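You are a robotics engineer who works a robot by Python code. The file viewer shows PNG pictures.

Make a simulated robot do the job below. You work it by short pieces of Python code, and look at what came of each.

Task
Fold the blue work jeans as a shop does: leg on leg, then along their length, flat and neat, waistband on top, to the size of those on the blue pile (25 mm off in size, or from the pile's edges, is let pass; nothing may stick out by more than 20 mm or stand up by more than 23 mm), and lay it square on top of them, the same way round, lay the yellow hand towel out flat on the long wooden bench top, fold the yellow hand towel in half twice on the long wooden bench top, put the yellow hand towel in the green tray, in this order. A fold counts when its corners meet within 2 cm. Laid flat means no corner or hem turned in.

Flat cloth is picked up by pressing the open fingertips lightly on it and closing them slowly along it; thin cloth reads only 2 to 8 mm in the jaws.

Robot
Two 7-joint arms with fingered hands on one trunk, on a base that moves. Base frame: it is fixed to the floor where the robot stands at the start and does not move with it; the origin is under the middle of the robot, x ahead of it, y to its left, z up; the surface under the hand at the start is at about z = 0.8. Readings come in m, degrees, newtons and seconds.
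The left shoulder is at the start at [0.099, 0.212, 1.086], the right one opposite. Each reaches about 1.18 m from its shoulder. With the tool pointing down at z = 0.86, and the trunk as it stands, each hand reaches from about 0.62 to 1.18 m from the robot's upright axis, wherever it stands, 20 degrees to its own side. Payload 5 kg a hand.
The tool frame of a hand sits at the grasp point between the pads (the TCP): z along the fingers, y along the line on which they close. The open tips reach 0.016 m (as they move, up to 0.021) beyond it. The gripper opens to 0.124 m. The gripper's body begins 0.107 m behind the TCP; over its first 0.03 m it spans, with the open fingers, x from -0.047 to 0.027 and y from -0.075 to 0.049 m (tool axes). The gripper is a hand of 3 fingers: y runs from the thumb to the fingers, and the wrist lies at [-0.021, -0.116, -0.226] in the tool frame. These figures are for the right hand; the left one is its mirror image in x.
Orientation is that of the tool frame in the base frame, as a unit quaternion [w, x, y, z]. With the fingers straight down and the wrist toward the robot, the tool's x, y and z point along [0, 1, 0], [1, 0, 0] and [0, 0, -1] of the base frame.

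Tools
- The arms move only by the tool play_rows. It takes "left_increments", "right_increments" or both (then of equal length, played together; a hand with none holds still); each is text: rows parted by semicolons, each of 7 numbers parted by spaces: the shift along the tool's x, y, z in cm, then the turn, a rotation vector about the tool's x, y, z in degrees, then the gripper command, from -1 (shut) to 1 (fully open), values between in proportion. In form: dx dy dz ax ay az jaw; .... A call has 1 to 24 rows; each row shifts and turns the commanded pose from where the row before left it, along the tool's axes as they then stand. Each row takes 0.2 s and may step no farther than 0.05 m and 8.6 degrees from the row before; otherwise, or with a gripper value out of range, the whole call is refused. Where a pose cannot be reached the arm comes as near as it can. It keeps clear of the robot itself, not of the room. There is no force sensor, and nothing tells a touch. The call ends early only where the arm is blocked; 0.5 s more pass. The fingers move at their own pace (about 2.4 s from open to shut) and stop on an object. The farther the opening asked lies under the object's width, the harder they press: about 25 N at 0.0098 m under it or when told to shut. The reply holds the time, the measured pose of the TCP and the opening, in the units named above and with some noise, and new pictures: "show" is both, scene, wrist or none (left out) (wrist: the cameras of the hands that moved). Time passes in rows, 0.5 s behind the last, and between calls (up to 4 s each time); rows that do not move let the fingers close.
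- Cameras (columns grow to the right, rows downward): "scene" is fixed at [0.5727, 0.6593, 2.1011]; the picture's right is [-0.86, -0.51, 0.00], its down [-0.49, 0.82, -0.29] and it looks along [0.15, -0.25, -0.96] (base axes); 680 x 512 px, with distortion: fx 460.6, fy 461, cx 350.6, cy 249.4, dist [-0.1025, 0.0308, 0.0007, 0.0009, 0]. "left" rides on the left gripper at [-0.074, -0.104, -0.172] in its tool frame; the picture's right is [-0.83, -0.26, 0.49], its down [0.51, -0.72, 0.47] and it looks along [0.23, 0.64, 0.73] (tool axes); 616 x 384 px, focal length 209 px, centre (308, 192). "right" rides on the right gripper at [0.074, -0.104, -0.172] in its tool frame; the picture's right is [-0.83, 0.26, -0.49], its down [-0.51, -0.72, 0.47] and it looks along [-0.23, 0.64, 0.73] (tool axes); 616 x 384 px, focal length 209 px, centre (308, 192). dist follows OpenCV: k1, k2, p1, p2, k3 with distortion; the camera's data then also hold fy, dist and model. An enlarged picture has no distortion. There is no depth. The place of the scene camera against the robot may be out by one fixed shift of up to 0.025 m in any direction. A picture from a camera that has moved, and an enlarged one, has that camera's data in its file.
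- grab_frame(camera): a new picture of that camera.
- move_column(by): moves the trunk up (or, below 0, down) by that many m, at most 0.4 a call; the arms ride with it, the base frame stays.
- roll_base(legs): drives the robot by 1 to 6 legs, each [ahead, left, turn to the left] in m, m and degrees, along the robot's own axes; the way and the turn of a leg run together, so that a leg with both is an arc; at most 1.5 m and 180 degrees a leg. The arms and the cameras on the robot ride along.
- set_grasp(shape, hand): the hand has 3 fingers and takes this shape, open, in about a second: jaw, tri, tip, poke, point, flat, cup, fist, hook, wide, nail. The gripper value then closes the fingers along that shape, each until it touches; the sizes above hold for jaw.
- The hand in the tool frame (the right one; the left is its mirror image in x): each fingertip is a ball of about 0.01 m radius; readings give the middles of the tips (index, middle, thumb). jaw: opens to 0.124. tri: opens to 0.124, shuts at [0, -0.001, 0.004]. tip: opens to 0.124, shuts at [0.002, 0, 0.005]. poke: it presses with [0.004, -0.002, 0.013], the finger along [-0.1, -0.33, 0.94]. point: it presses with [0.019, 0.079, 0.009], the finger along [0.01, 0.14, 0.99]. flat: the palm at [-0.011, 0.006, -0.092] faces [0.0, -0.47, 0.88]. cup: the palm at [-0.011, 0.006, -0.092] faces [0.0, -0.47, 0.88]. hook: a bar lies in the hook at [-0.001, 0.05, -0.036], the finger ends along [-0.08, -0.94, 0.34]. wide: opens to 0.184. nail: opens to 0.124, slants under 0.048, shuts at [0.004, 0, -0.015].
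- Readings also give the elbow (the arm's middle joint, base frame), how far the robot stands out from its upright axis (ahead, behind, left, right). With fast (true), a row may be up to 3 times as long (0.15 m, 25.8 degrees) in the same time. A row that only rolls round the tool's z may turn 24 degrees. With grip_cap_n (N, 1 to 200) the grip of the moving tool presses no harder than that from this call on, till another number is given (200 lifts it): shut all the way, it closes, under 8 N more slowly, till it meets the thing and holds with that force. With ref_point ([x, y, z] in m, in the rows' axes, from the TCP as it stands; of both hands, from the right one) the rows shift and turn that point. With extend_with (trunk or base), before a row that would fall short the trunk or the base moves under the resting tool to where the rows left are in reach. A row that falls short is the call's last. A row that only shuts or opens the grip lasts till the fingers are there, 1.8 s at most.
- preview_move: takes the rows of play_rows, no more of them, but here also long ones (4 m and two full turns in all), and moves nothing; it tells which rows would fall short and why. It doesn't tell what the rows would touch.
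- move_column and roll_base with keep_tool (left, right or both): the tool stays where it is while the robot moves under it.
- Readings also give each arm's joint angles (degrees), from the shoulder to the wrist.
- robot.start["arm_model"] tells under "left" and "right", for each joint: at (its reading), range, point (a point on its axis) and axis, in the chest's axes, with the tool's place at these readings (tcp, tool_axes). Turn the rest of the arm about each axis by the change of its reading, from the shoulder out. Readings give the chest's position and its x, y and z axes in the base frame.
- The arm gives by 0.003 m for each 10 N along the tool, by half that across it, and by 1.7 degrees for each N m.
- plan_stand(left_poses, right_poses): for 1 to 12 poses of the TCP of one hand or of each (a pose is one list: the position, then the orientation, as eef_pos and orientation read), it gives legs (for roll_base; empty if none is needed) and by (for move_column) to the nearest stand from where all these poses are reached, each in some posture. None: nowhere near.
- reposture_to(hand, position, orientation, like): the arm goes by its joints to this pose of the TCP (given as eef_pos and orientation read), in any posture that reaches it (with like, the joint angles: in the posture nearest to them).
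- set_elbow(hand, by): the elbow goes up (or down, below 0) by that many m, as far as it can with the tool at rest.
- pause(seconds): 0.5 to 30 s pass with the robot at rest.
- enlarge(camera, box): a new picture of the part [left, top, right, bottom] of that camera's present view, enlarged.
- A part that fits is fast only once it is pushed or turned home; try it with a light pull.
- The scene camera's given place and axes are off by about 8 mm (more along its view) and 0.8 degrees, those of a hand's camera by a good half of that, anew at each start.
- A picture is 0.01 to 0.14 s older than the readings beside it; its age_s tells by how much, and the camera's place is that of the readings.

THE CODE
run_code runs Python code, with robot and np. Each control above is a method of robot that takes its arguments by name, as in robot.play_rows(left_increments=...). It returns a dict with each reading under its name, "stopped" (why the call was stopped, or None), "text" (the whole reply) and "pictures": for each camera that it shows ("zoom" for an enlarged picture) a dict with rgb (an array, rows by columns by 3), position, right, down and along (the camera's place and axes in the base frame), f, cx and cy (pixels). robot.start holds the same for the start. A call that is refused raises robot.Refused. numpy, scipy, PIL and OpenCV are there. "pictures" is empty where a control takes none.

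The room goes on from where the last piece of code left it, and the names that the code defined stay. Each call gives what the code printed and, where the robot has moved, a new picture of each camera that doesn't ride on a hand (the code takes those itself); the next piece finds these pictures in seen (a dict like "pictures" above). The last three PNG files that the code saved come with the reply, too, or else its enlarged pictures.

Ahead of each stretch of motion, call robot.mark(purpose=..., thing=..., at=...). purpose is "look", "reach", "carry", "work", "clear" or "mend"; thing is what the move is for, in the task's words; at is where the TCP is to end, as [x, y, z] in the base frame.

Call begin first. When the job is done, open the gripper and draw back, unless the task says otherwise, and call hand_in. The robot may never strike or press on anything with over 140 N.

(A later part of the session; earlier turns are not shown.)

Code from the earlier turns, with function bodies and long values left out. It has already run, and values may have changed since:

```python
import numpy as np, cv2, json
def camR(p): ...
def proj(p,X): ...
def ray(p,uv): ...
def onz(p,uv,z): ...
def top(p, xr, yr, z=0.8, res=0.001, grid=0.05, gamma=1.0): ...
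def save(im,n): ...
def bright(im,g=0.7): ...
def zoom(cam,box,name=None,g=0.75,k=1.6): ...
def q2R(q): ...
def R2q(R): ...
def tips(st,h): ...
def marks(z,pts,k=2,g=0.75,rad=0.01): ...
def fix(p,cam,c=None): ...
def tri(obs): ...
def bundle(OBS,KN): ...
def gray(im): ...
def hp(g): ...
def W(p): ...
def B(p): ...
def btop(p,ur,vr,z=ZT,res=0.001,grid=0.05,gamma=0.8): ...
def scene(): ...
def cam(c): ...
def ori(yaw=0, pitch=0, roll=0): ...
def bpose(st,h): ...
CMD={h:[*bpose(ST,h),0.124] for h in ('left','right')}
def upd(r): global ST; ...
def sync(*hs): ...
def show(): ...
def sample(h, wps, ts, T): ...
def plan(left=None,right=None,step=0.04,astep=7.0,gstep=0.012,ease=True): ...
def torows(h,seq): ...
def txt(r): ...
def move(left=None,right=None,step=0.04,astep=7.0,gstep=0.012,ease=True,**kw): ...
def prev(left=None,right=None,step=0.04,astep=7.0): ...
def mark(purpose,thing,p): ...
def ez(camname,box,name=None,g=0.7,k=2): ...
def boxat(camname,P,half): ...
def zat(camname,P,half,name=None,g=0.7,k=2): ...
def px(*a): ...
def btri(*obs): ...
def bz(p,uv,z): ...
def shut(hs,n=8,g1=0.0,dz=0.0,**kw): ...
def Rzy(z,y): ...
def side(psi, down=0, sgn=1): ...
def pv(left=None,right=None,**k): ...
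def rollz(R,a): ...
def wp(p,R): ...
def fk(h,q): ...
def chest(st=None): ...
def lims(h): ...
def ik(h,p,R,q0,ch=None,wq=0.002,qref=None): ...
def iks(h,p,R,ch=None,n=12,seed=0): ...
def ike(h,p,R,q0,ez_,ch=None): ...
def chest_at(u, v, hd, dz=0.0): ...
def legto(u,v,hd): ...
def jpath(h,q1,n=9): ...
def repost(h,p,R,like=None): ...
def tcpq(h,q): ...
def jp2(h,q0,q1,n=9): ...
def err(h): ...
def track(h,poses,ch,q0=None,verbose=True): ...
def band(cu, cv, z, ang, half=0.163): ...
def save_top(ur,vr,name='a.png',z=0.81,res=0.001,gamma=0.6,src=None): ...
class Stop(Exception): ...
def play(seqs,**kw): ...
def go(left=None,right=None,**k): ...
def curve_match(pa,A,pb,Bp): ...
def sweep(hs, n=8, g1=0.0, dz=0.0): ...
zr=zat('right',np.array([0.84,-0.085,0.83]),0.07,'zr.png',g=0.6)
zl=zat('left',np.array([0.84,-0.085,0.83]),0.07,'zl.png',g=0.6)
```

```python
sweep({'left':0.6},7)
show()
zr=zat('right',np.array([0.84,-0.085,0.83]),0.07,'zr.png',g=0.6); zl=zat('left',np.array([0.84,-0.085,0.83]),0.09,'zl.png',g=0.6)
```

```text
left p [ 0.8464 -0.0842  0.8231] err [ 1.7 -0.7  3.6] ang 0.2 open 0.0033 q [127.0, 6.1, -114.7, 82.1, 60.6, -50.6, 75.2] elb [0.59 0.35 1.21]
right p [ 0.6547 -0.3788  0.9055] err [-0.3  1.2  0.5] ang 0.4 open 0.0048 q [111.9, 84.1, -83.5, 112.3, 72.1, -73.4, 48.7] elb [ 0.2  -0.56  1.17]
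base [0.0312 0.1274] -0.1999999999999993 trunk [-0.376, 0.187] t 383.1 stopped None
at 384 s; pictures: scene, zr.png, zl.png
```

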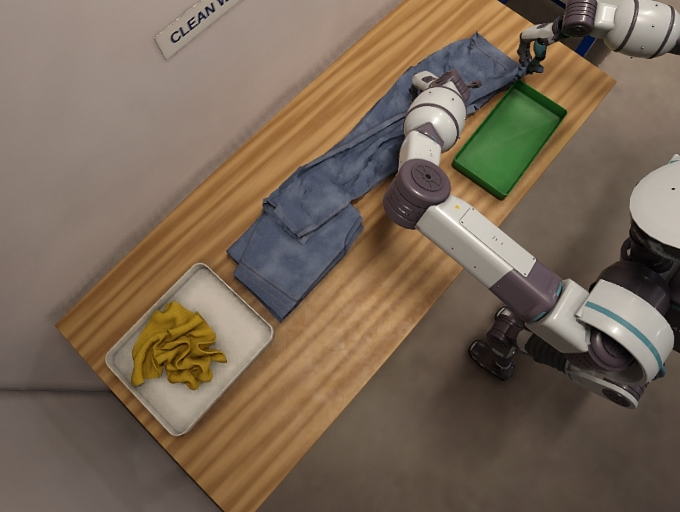

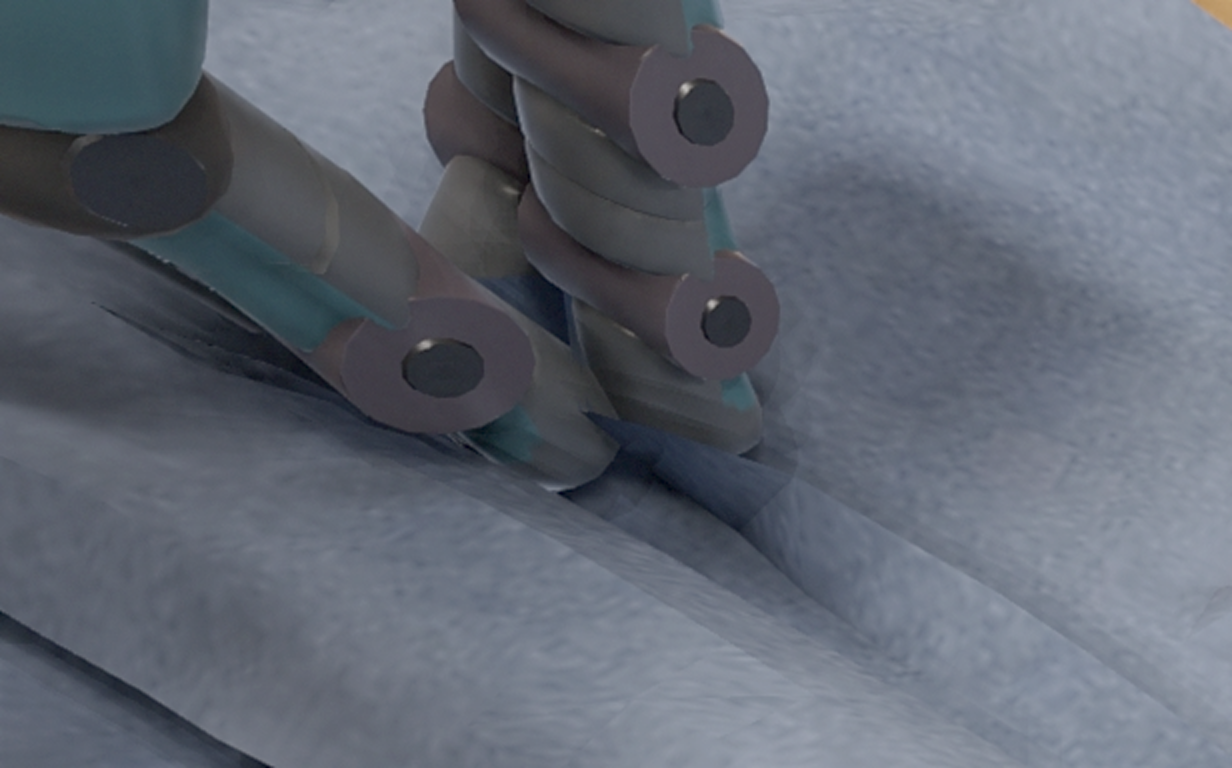

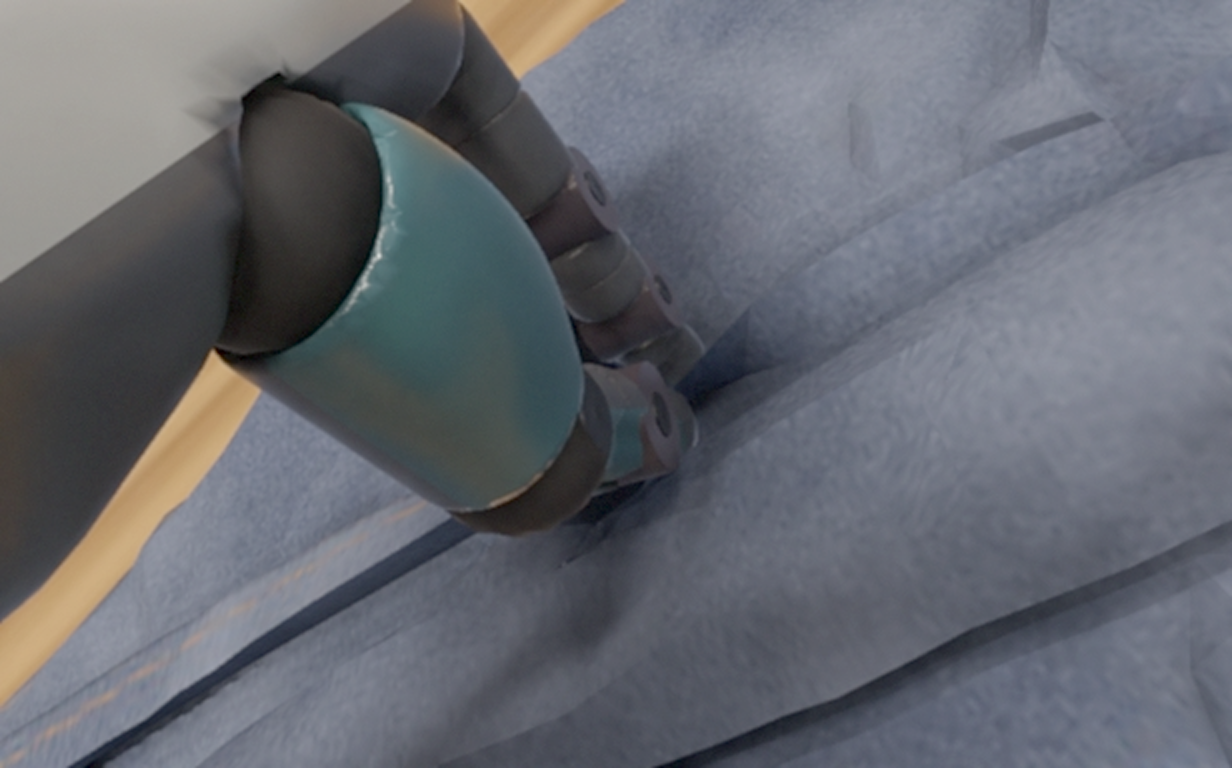

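```python
mark('work','blue work jeans: spread the top hip on the bottom one',(0.95,-0.096,0.84))
Lw=[((0.85,-0.082,0.86),ori(-19,0),0),((0.875,-0.083,0.89),ori(-16,0),0)]
Rw=[((0.715,-0.396,0.935),ori(-14,-10),0),((0.775,-0.418,0.935),ori(-8,-5),0)]
go(left=Lw,right=Rw,step=0.018)
show()
zl=zat('left',CMD['left'][0],1,'zl.png'); zr=zat('right',CMD['right'][0],1,'zr.png'); zs=zat('scene',np.array([0.8,-0.2,0.84]),0.27,'zs.png')
```

```text
left p [ 0.878  -0.0835  0.8916] err [ 3.  -0.5  1.6] ang 0.3 open 0.0 q [130.1, 5.7, -111.8, 78.4, 67.3, -53.4, 70.4] elb [0.59 0.35 1.25]
right p [ 0.7751 -0.417   0.9363] err [0.1 1.  1.3] ang 0.4 open 0.0048 q [111.0, 77.1, -79.8, 97.9, 71.1, -62.9, 32.4] elb [ 0.25 -0.55  1.17]
base [0.0312 0.1275] -0.1999999999999993 trunk [-0.376, 0.187] t 386.5 stopped None
at 387 s; pictures: scene, zl.png, zr.png, zs.png
```

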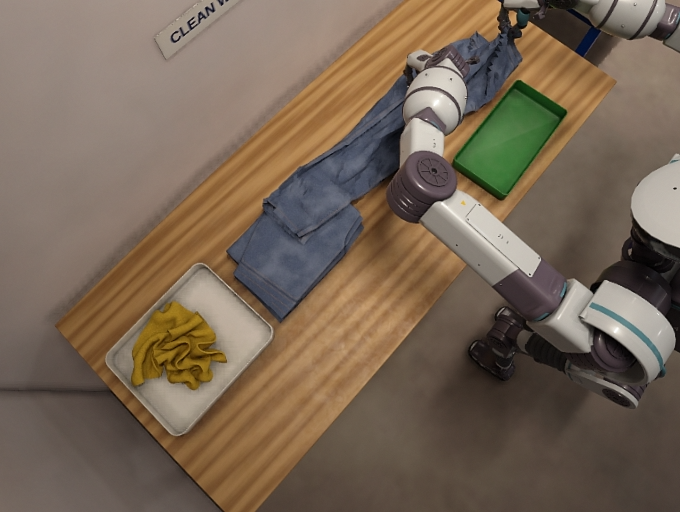

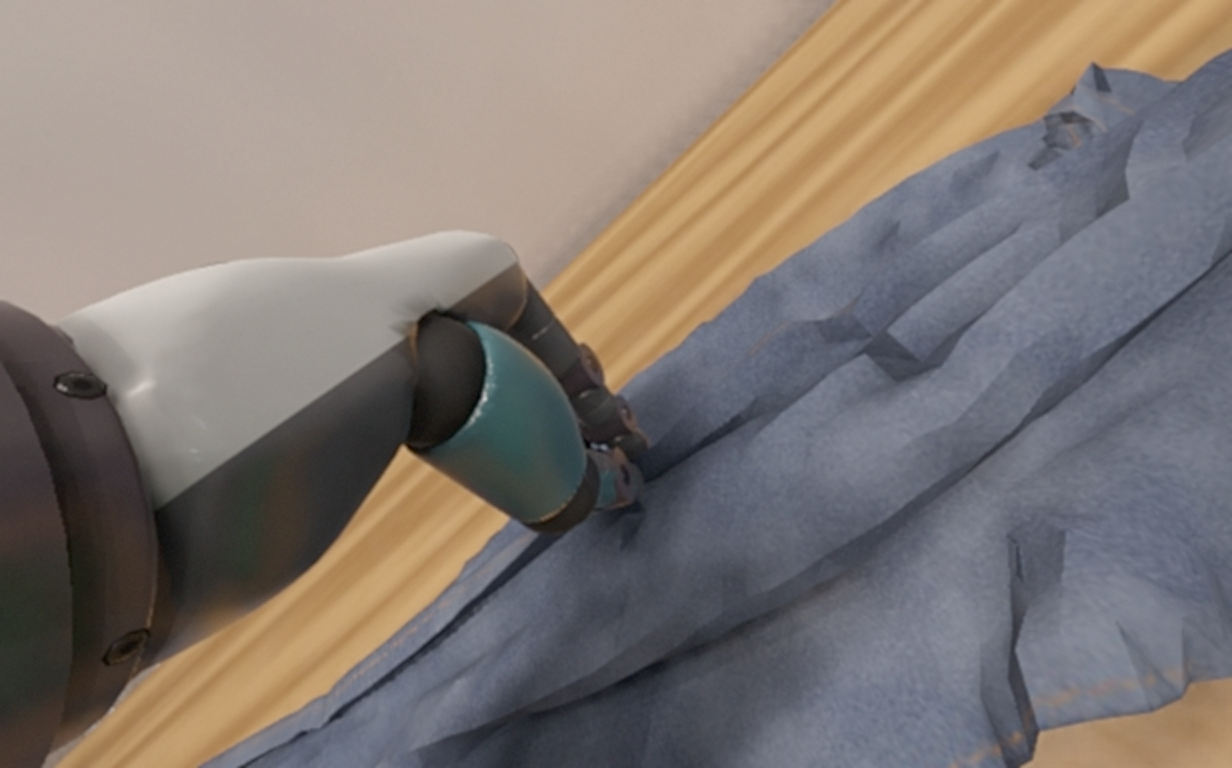

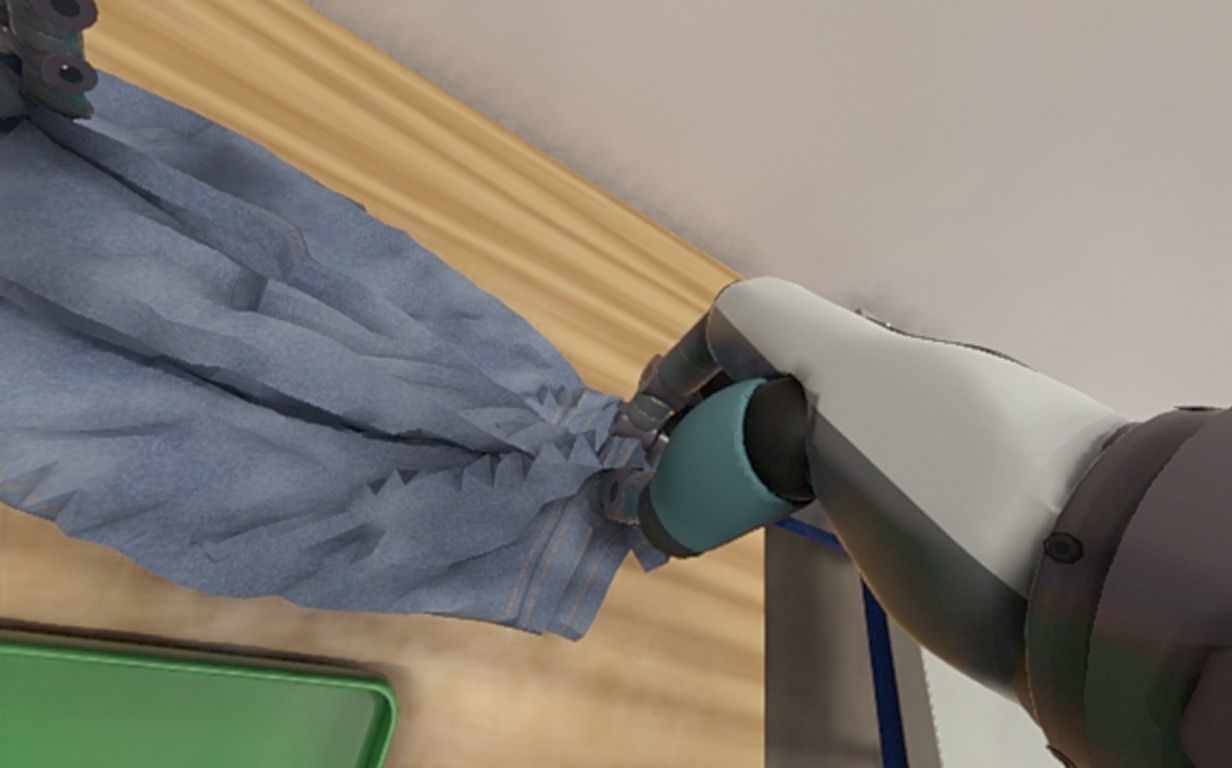

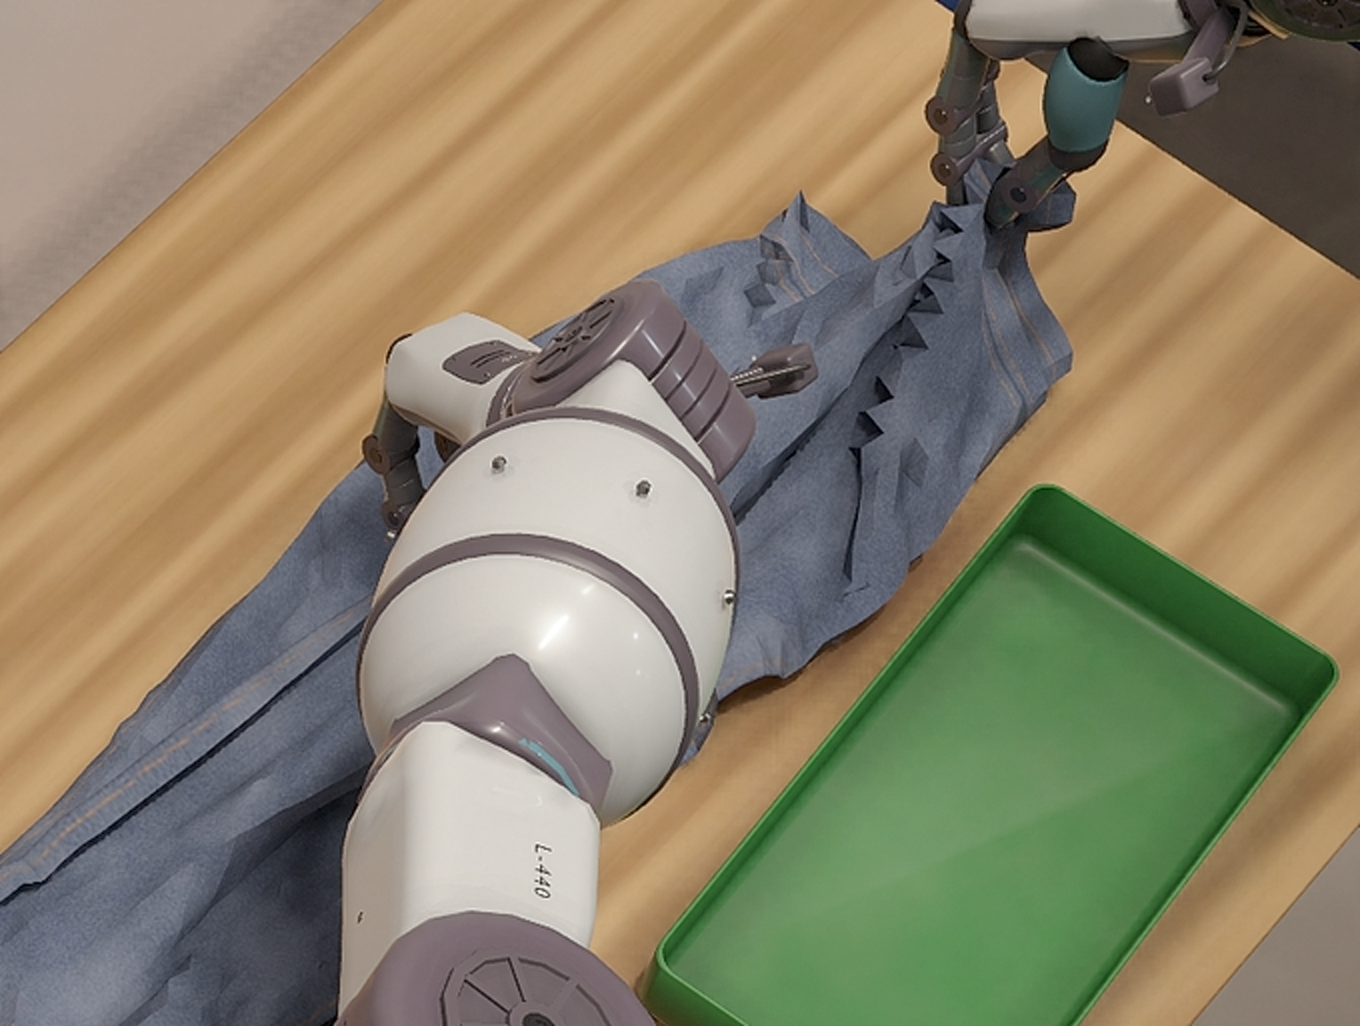

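```python
Lw=[((0.915,-0.088,0.885),ori(-12,-3),0),((0.94,-0.092,0.862),ori(-8,-6),0)]
Rw=[((0.805,-0.428,0.905),ori(-4,-3),0),((0.825,-0.434,0.868),ori(0,0),0)]
go(left=Lw,right=Rw,step=0.018)
show()
zl=zat('left',CMD['left'][0],1,'zl.png'); zr=zat('right',CMD['right'][0],1,'zr.png'); zs=zat('scene',np.array([0.8,-0.2,0.84]),0.27,'zs.png')
```

```text
left p [ 0.9423 -0.0934  0.8635] err [ 2.3 -1.4  1.5] ang 0.2 open 0.0 q [124.1, -2.2, -107.8, 56.3, 75.5, -58.1, 59.4] elb [0.59 0.28 1.19]
right p [ 0.8249 -0.4328  0.8705] err [-0.1  1.2  2.5] ang 0.1 open 0.0048 q [108.9, 73.6, -84.4, 89.1, 74.1, -48.4, 20.8] elb [ 0.27 -0.54  1.14]
base [0.0312 0.1275] -0.1999999999999993 trunk [-0.376, 0.187] t 389.1 stopped None
at 389 s; pictures: scene, zl.png, zr.png, zs.png
```

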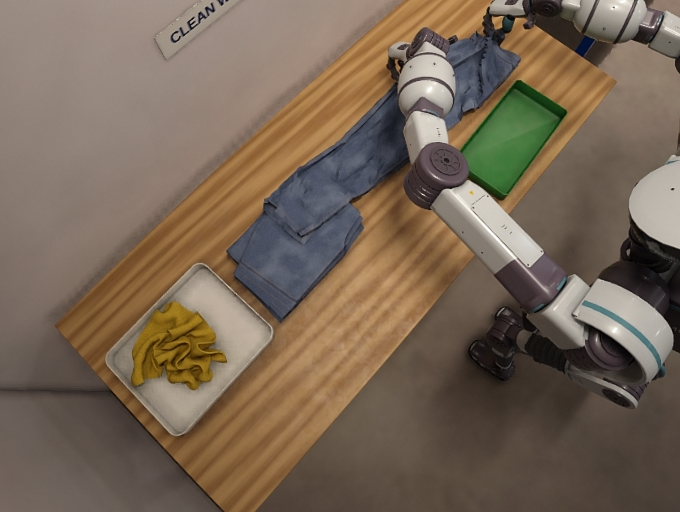

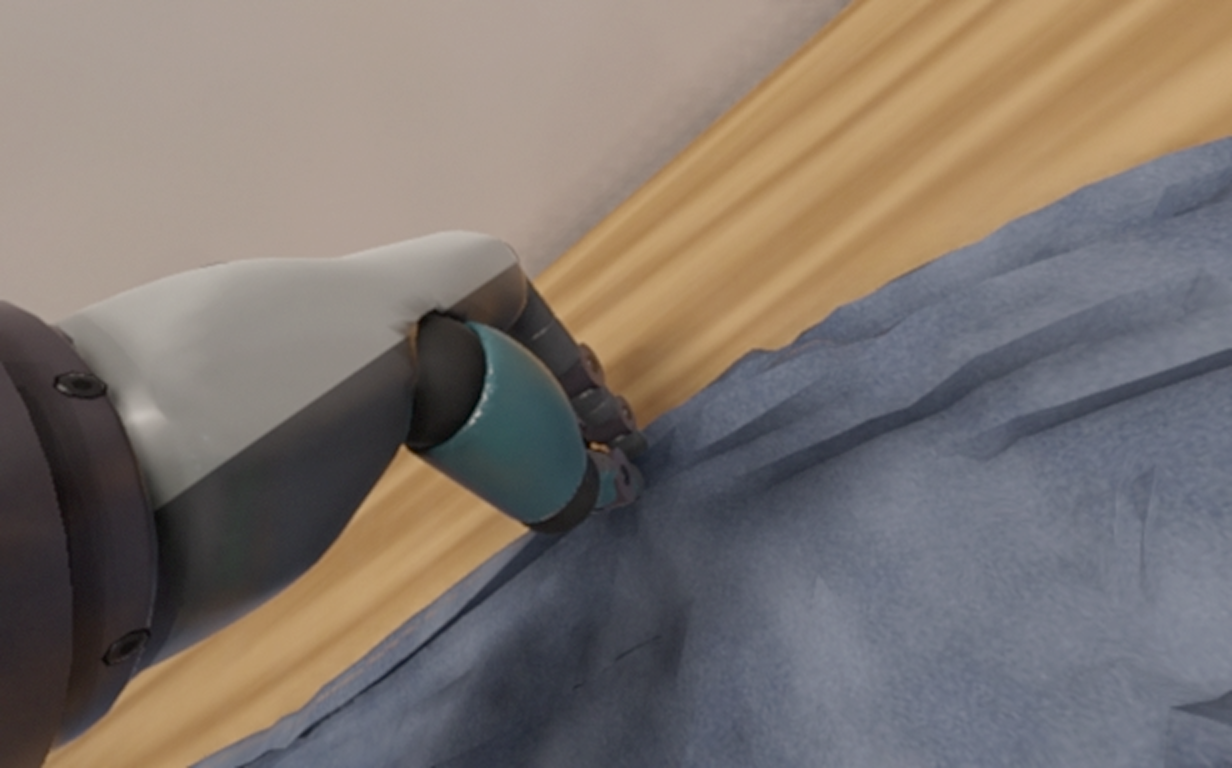

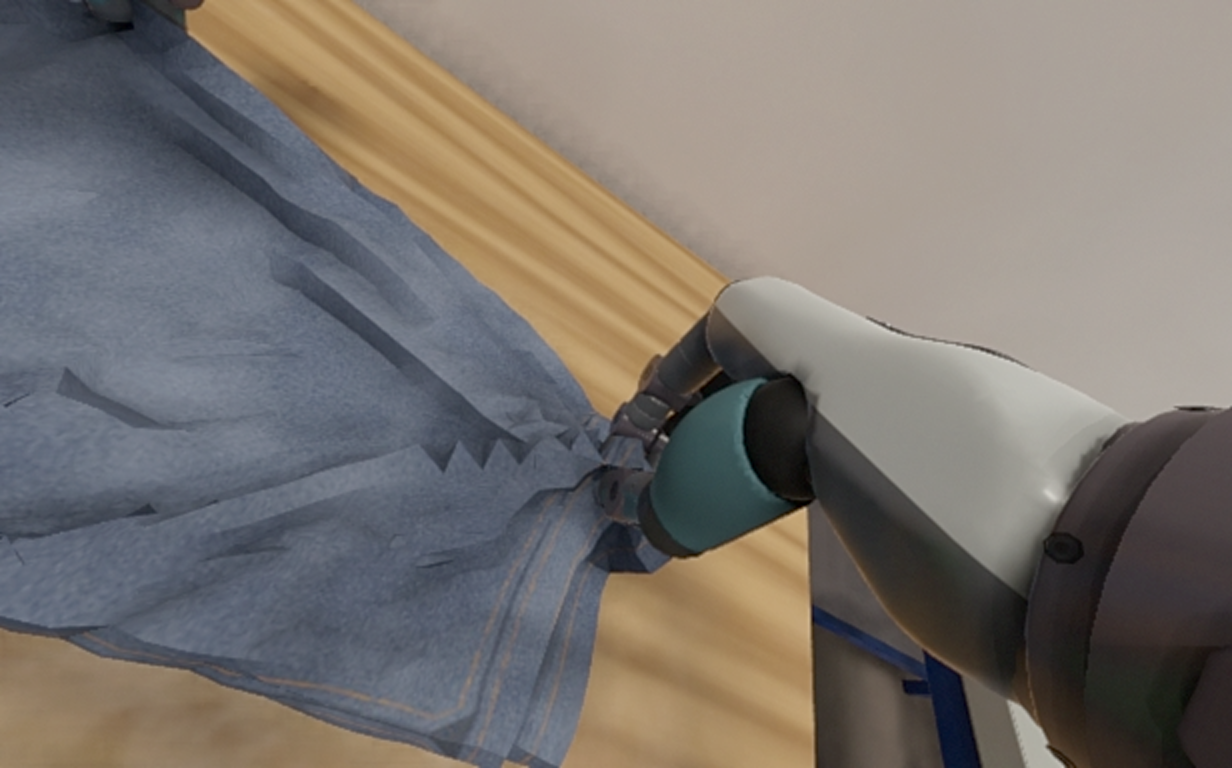

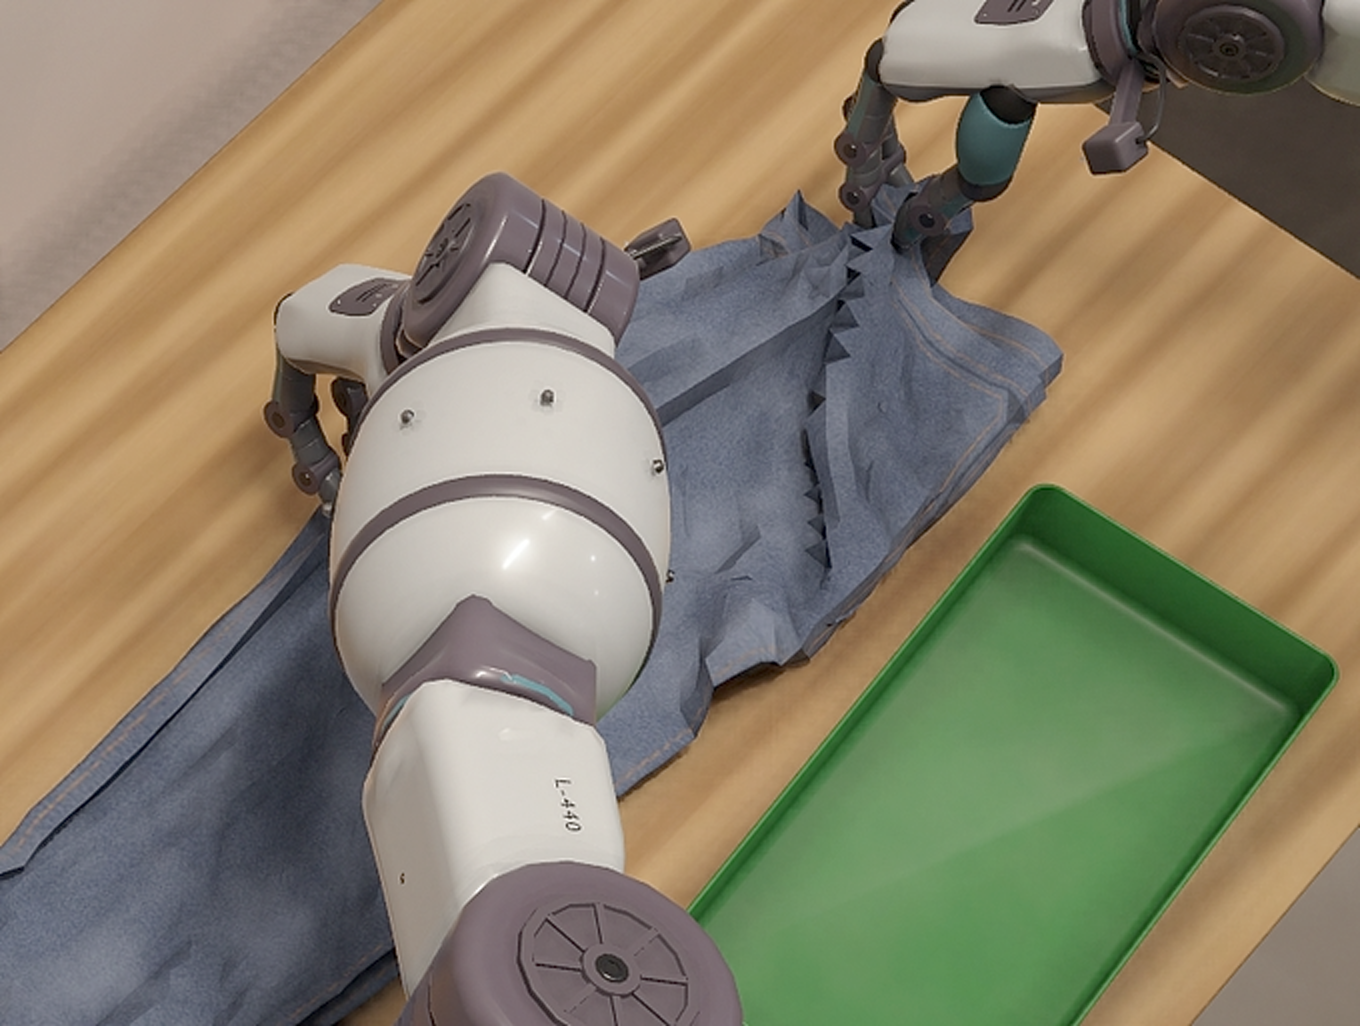

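```python
go(left=[((0.949,-0.095,0.83),ori(-6,-9),0)],right=[((0.836,-0.437,0.829),ori(2,0),0)],step=0.015)
pL,RL,_=CMD['left']; pR,RR,_=CMD['right']
mark('clear','blue work jeans',(0.86,-0.437,0.87))
move(left=[(pL+RL[:,1]*0.008,RL,0.03)],right=[(pR+RR[:,1]*0.022,RR,0.045)],ease=False,gstep=0.008)
show()
zr=zat('right',CMD['right'][0],0.09,'zr.png'); zs=zat('scene',np.array([0.84,-0.4,0.84]),0.12,'zs.png');zl=zat('left',CMD['left'][0],0.12,'zl.png')
```

```text
left p [ 0.9594 -0.0966  0.828 ] err [ 2.5 -0.8 -0.7] ang 0.3 open 0.0292 q [115.6, -5.9, -96.2, 45.1, 67.9, -63.6, 52.2] elb [0.58 0.25 1.13]
right p [ 0.8577 -0.4369  0.8309] err [-0.3 -0.7  1.9] ang 0.2 open 0.0475 q [106.0, 68.8, -84.4, 81.3, 76.8, -44.6, 14.9] elb [ 0.31 -0.52  1.13]
base [0.0312 0.1275] -0.1999999999999993 trunk [-0.376, 0.187] t 392.5 stopped None
at 393 s; pictures: scene, zr.png, zs.png, zl.png
```

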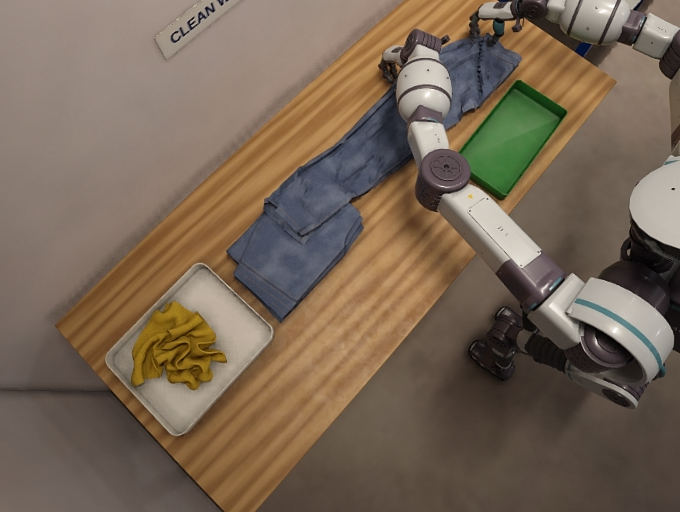

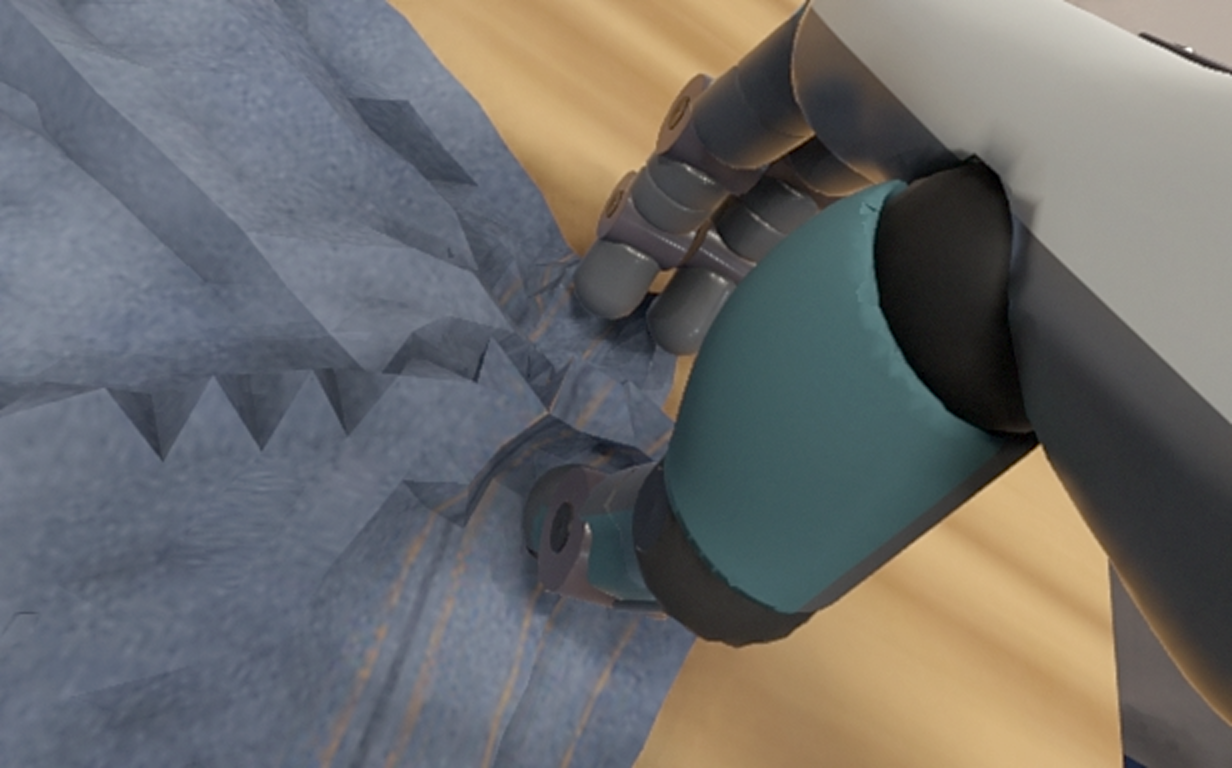

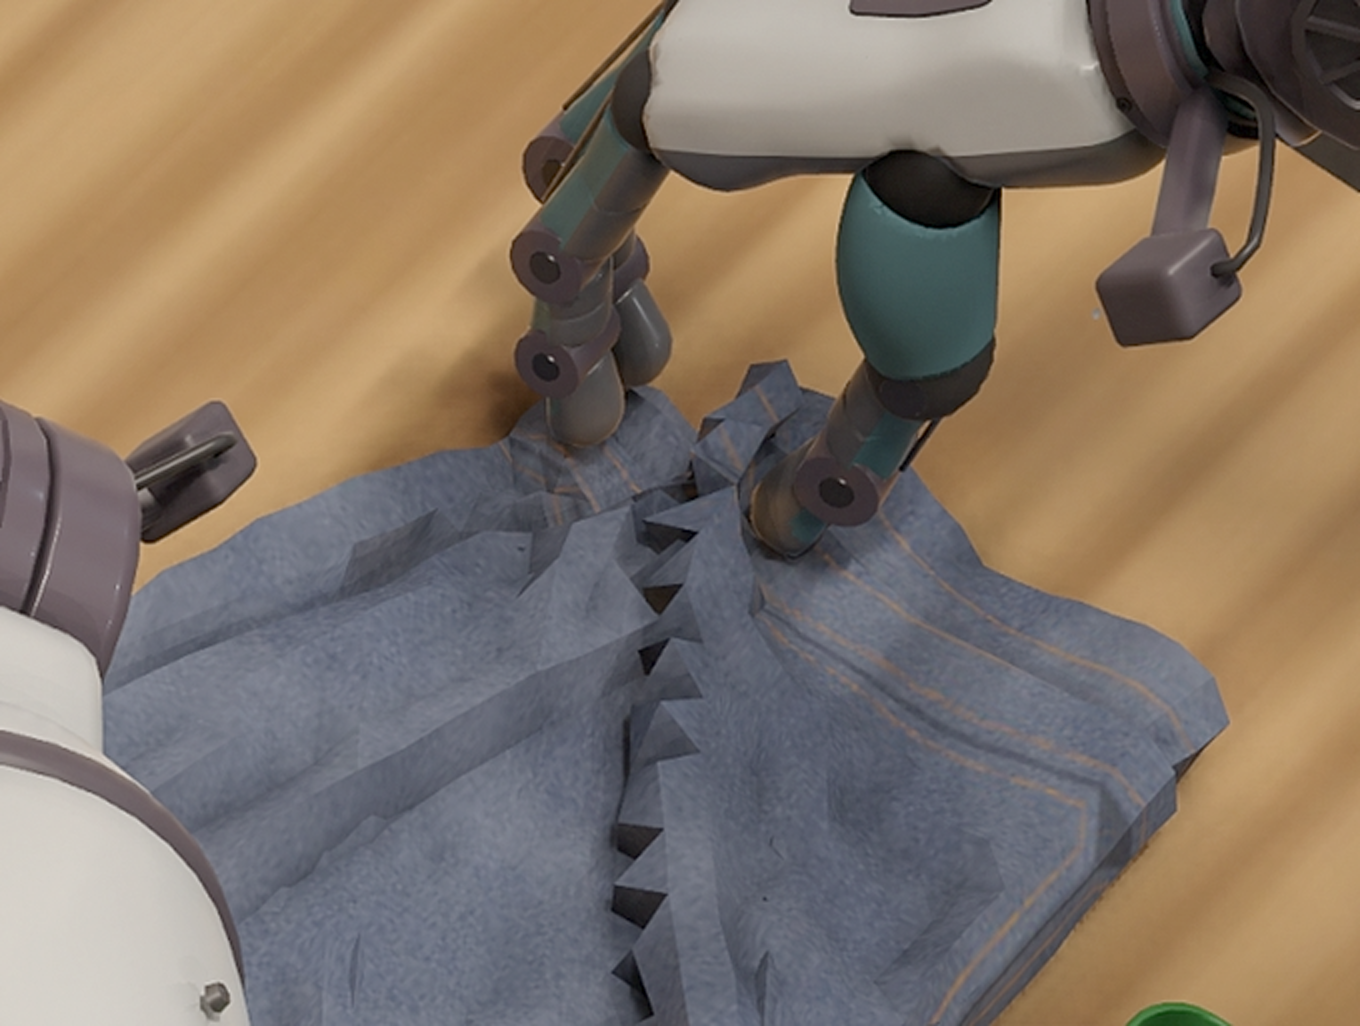

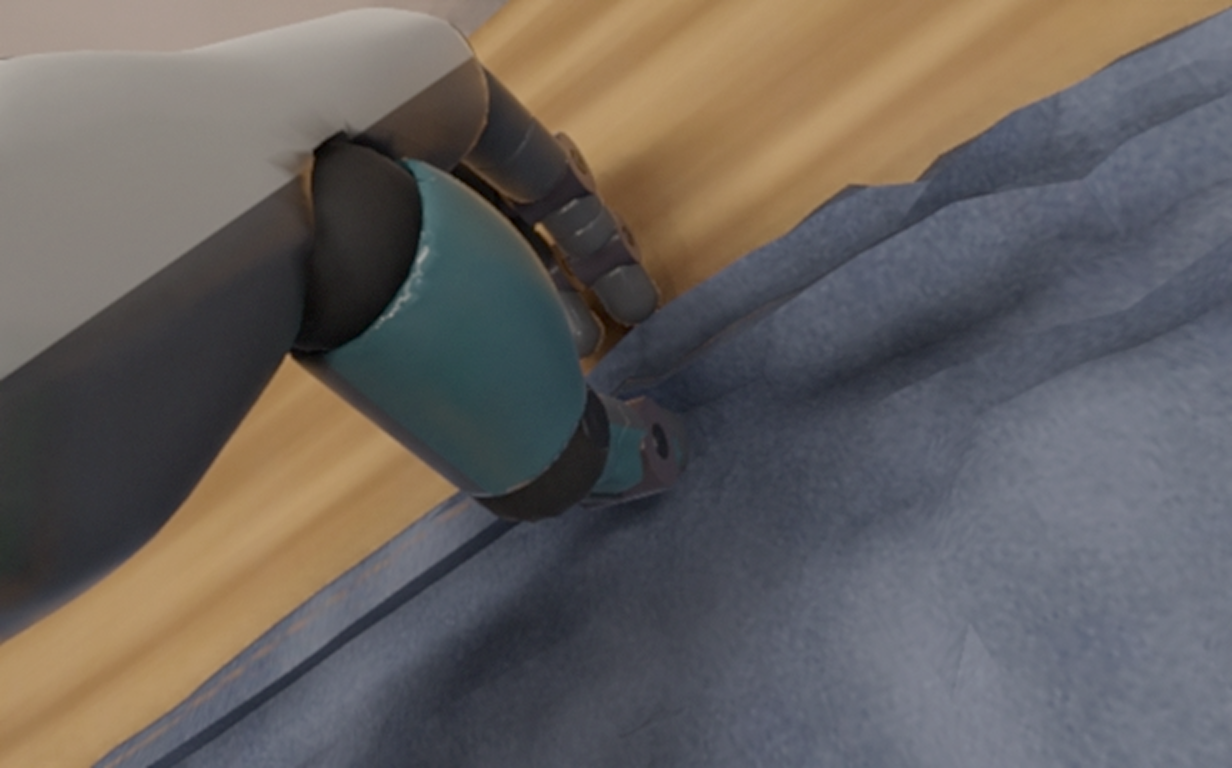

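```python
pL,RL,_=CMD['left']; pR,RR,_=CMD['right']
go(left=[(pL+np.array([0.002,0,0.05]),RL,0.03),((0.90,0.05,0.95),ori(-35,0),0.04),((0.86,0.25,0.98),ori(-60,8),0.04)],
   right=[(pR+np.array([0,0,0.02]),RR,0.04),(pR+np.array([-0.008,0,0.03]),RR,0.03),((0.845,-0.437,0.862),ori(5,0),0.022)])
show()
zr=zat('right',np.array([0.85,-0.40,0.825]),0.09,'zr.png'); zs=zat('scene',np.array([0.84,-0.38,0.83]),0.12,'zs.png')
save_top((0.6,1.1),(-0.6,0.8),'top.png',0.82)
```

```text
left p [0.8634 0.2485 0.9795] err [ 3.4 -1.5 -0.5] ang 0.3 open 0.0388 q [114.6, 47.0, -79.7, 90.7, 100.6, -52.7, -21.0] elb [0.46 0.66 1.15]
right p [ 0.8442 -0.4363  0.8623] err [-0.8  0.7  0.3] ang 0.3 open 0.0217 q [107.7, 71.0, -83.2, 83.8, 79.7, -46.9, 10.7] elb [ 0.3  -0.53  1.14]
base [0.0312 0.1275] -0.1999999999999993 trunk [-0.376, 0.187] t 396.5 stopped None
at 397 s; pictures: scene, zr.png, zs.png, top.png
```

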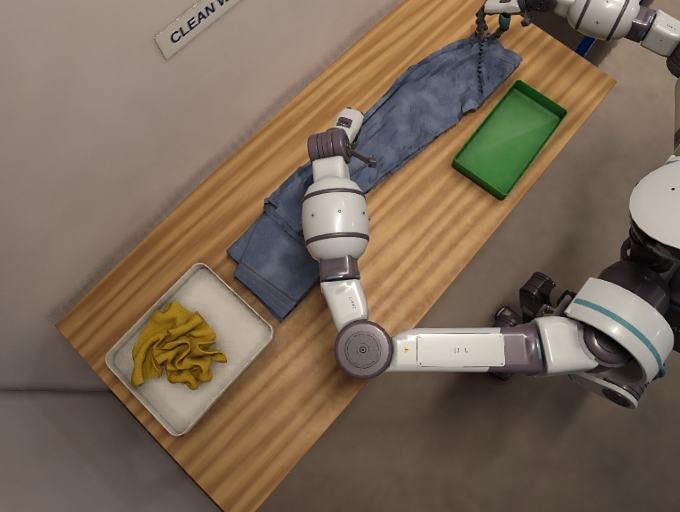

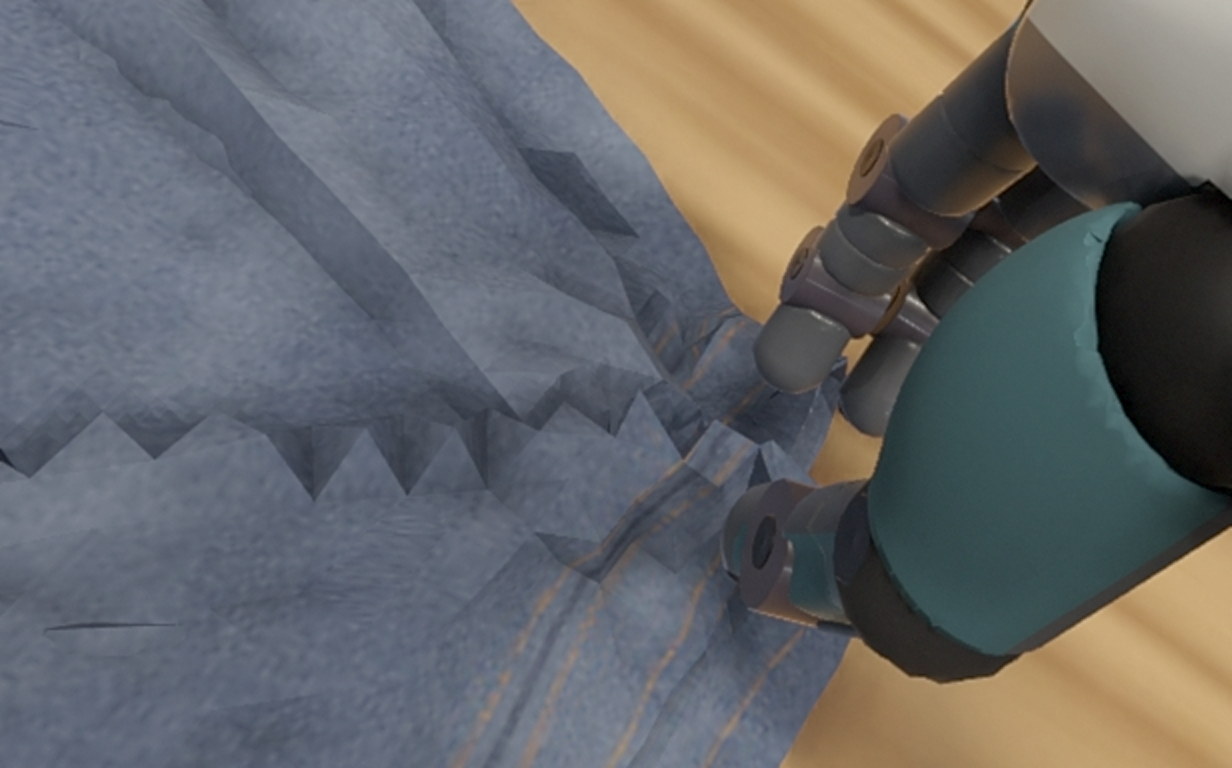

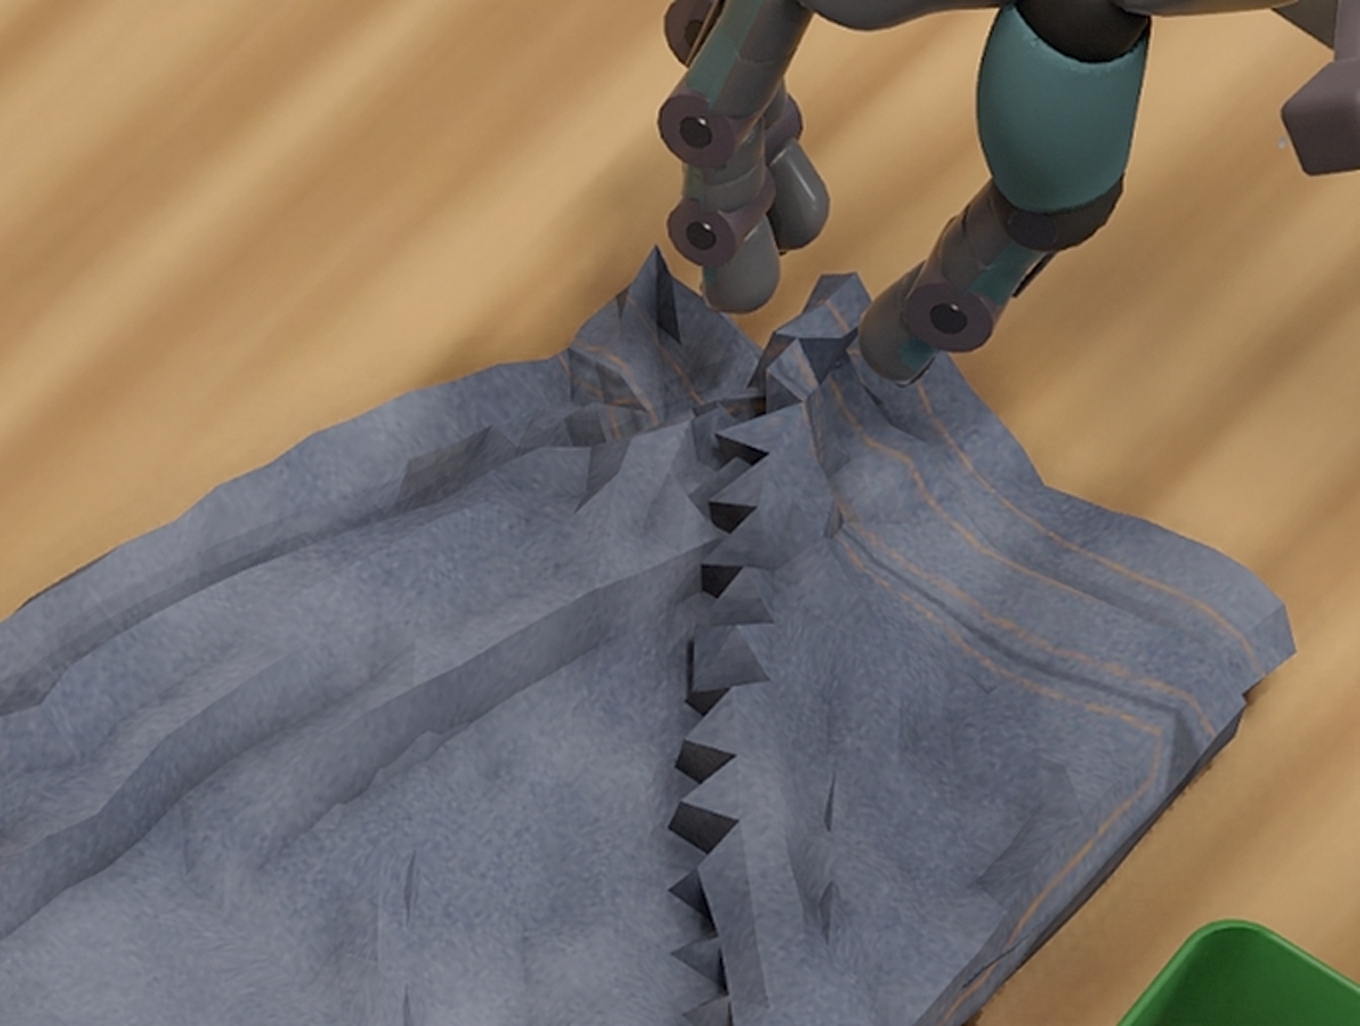

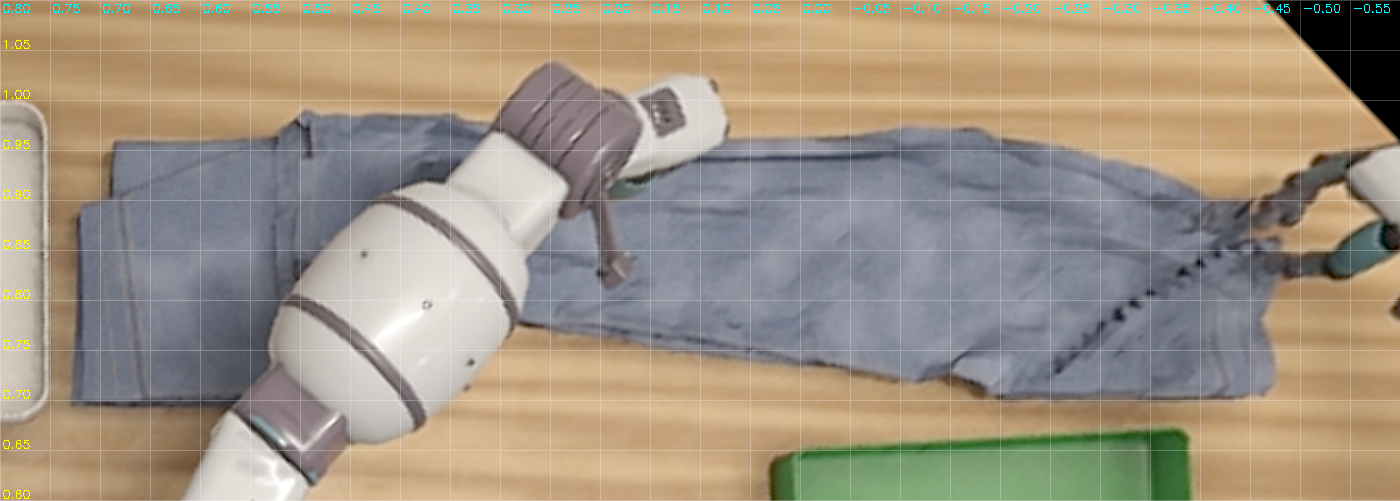

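```python
pts=[]
for n,a_,b_ in [('s1',(567,568),(835,535)),('s2',(600,550),(842,505)),('s3',(685,458),(803,402)),('s4',(715,420),(800,338)),('tooth',(642,390),(715,432)),('tooth2',(565,402),(706,497)),('tooth3',(315,500),(770,675)),('tooth4',(103,412),(672,825)),('flap',(660,382),(692,420))]:
    P,e=btri((zr,a_),(zs,b_)); print(n,P,np.round(e))
for p in [(1165,730),(1000,655),(850,272),(820,275),(657,245),(1295,650),(1245,700)]: print(p,bz(zs,p,0.82).round(3),bz(zs,p,0.835).round(3))
```

```text
s1 [ 0.8097 -0.4099  0.8228] [[ 2. -3.]
 [ 2.  2.]]
s2 [ 0.8129 -0.4128  0.8296] [[-1.  1.]
 [-1. -1.]]
s3 [ 0.8338 -0.4171  0.8453] [[ 2. -2.]
 [ 1.  1.]]
s4 [ 0.839  -0.4162  0.8608] [[10. -9.]
 [ 3. 10.]]
tooth [ 0.848  -0.404   0.8347] [[ 3. -2.]
 [ 1.  3.]]
tooth2 [ 0.8388 -0.391   0.8292] [[ 4. -4.]
 [ 2.  4.]]
tooth3 [ 0.7947 -0.3595  0.8282] [[ 2. -3.]
 [ 2.  2.]]
tooth4 [ 0.7912 -0.3176  0.8153] [[-4.  5.]
 [-3. -3.]]
flap [ 0.8562 -0.4082  0.8285] [[ 4. -4.]
 [ 2.  4.]]
(1165, 730) [ 0.713 -0.421  0.82 ] [ 0.71  -0.407  0.835]
(1000, 655) [ 0.758 -0.411  0.82 ] [ 0.754 -0.398  0.835]
(850, 272) [ 0.858 -0.482  0.82 ] [ 0.853 -0.468  0.835]
(820, 275) [ 0.863 -0.476  0.82 ] [ 0.858 -0.462  0.835]
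(657, 245) [ 0.901 -0.455  0.82 ] [ 0.895 -0.441  0.835]
(1295, 650) [ 0.703 -0.463  0.82 ] [ 0.7   -0.449  0.835]
(1245, 700) [ 0.703 -0.442  0.82 ] [ 0.7   -0.428  0.835]
at 397 s; pictures: none, as the robot has not moved
```

```python
mark('work','blue work jeans: smooth the top waist corner flat',(0.835,-0.428,0.823))
R5=ori(4,0)
go(right=[((0.825,-0.435,0.885),R5,0.02),((0.79,-0.432,0.865),R5,0.018),((0.786,-0.432,0.8225),R5,0.018)],step=0.02)
print(err('right'))
sweep({'right':1},10,g1=0.095)
show()
zr=zat('right',np.array([0.85,-0.40,0.825]),0.09,'zr.png'); zs=zat('scene',np.array([0.84,-0.38,0.83]),0.12,'zs.png')
```

```text
[-0.0013 -0.0008  0.002 ]
left p [0.8622 0.2475 0.9794] err [ 2.2 -2.5 -0.6] ang 0.3 open 0.0388 q [114.5, 47.0, -79.7, 90.8, 100.5, -52.6, -21.0] elb [0.46 0.66 1.15]
right p [ 0.7483 -0.4337  0.823 ] err [0.7 1.  0.5] ang 0.3 open 0.1022 q [102.8, 81.4, -85.3, 98.2, 73.5, -41.2, 19.0] elb [ 0.21 -0.56  1.15]
base [0.0312 0.1275] -0.1999999999999993 trunk [-0.376, 0.187] t 400.8 stopped None
at 401 s; pictures: scene, zr.png, zs.png
```

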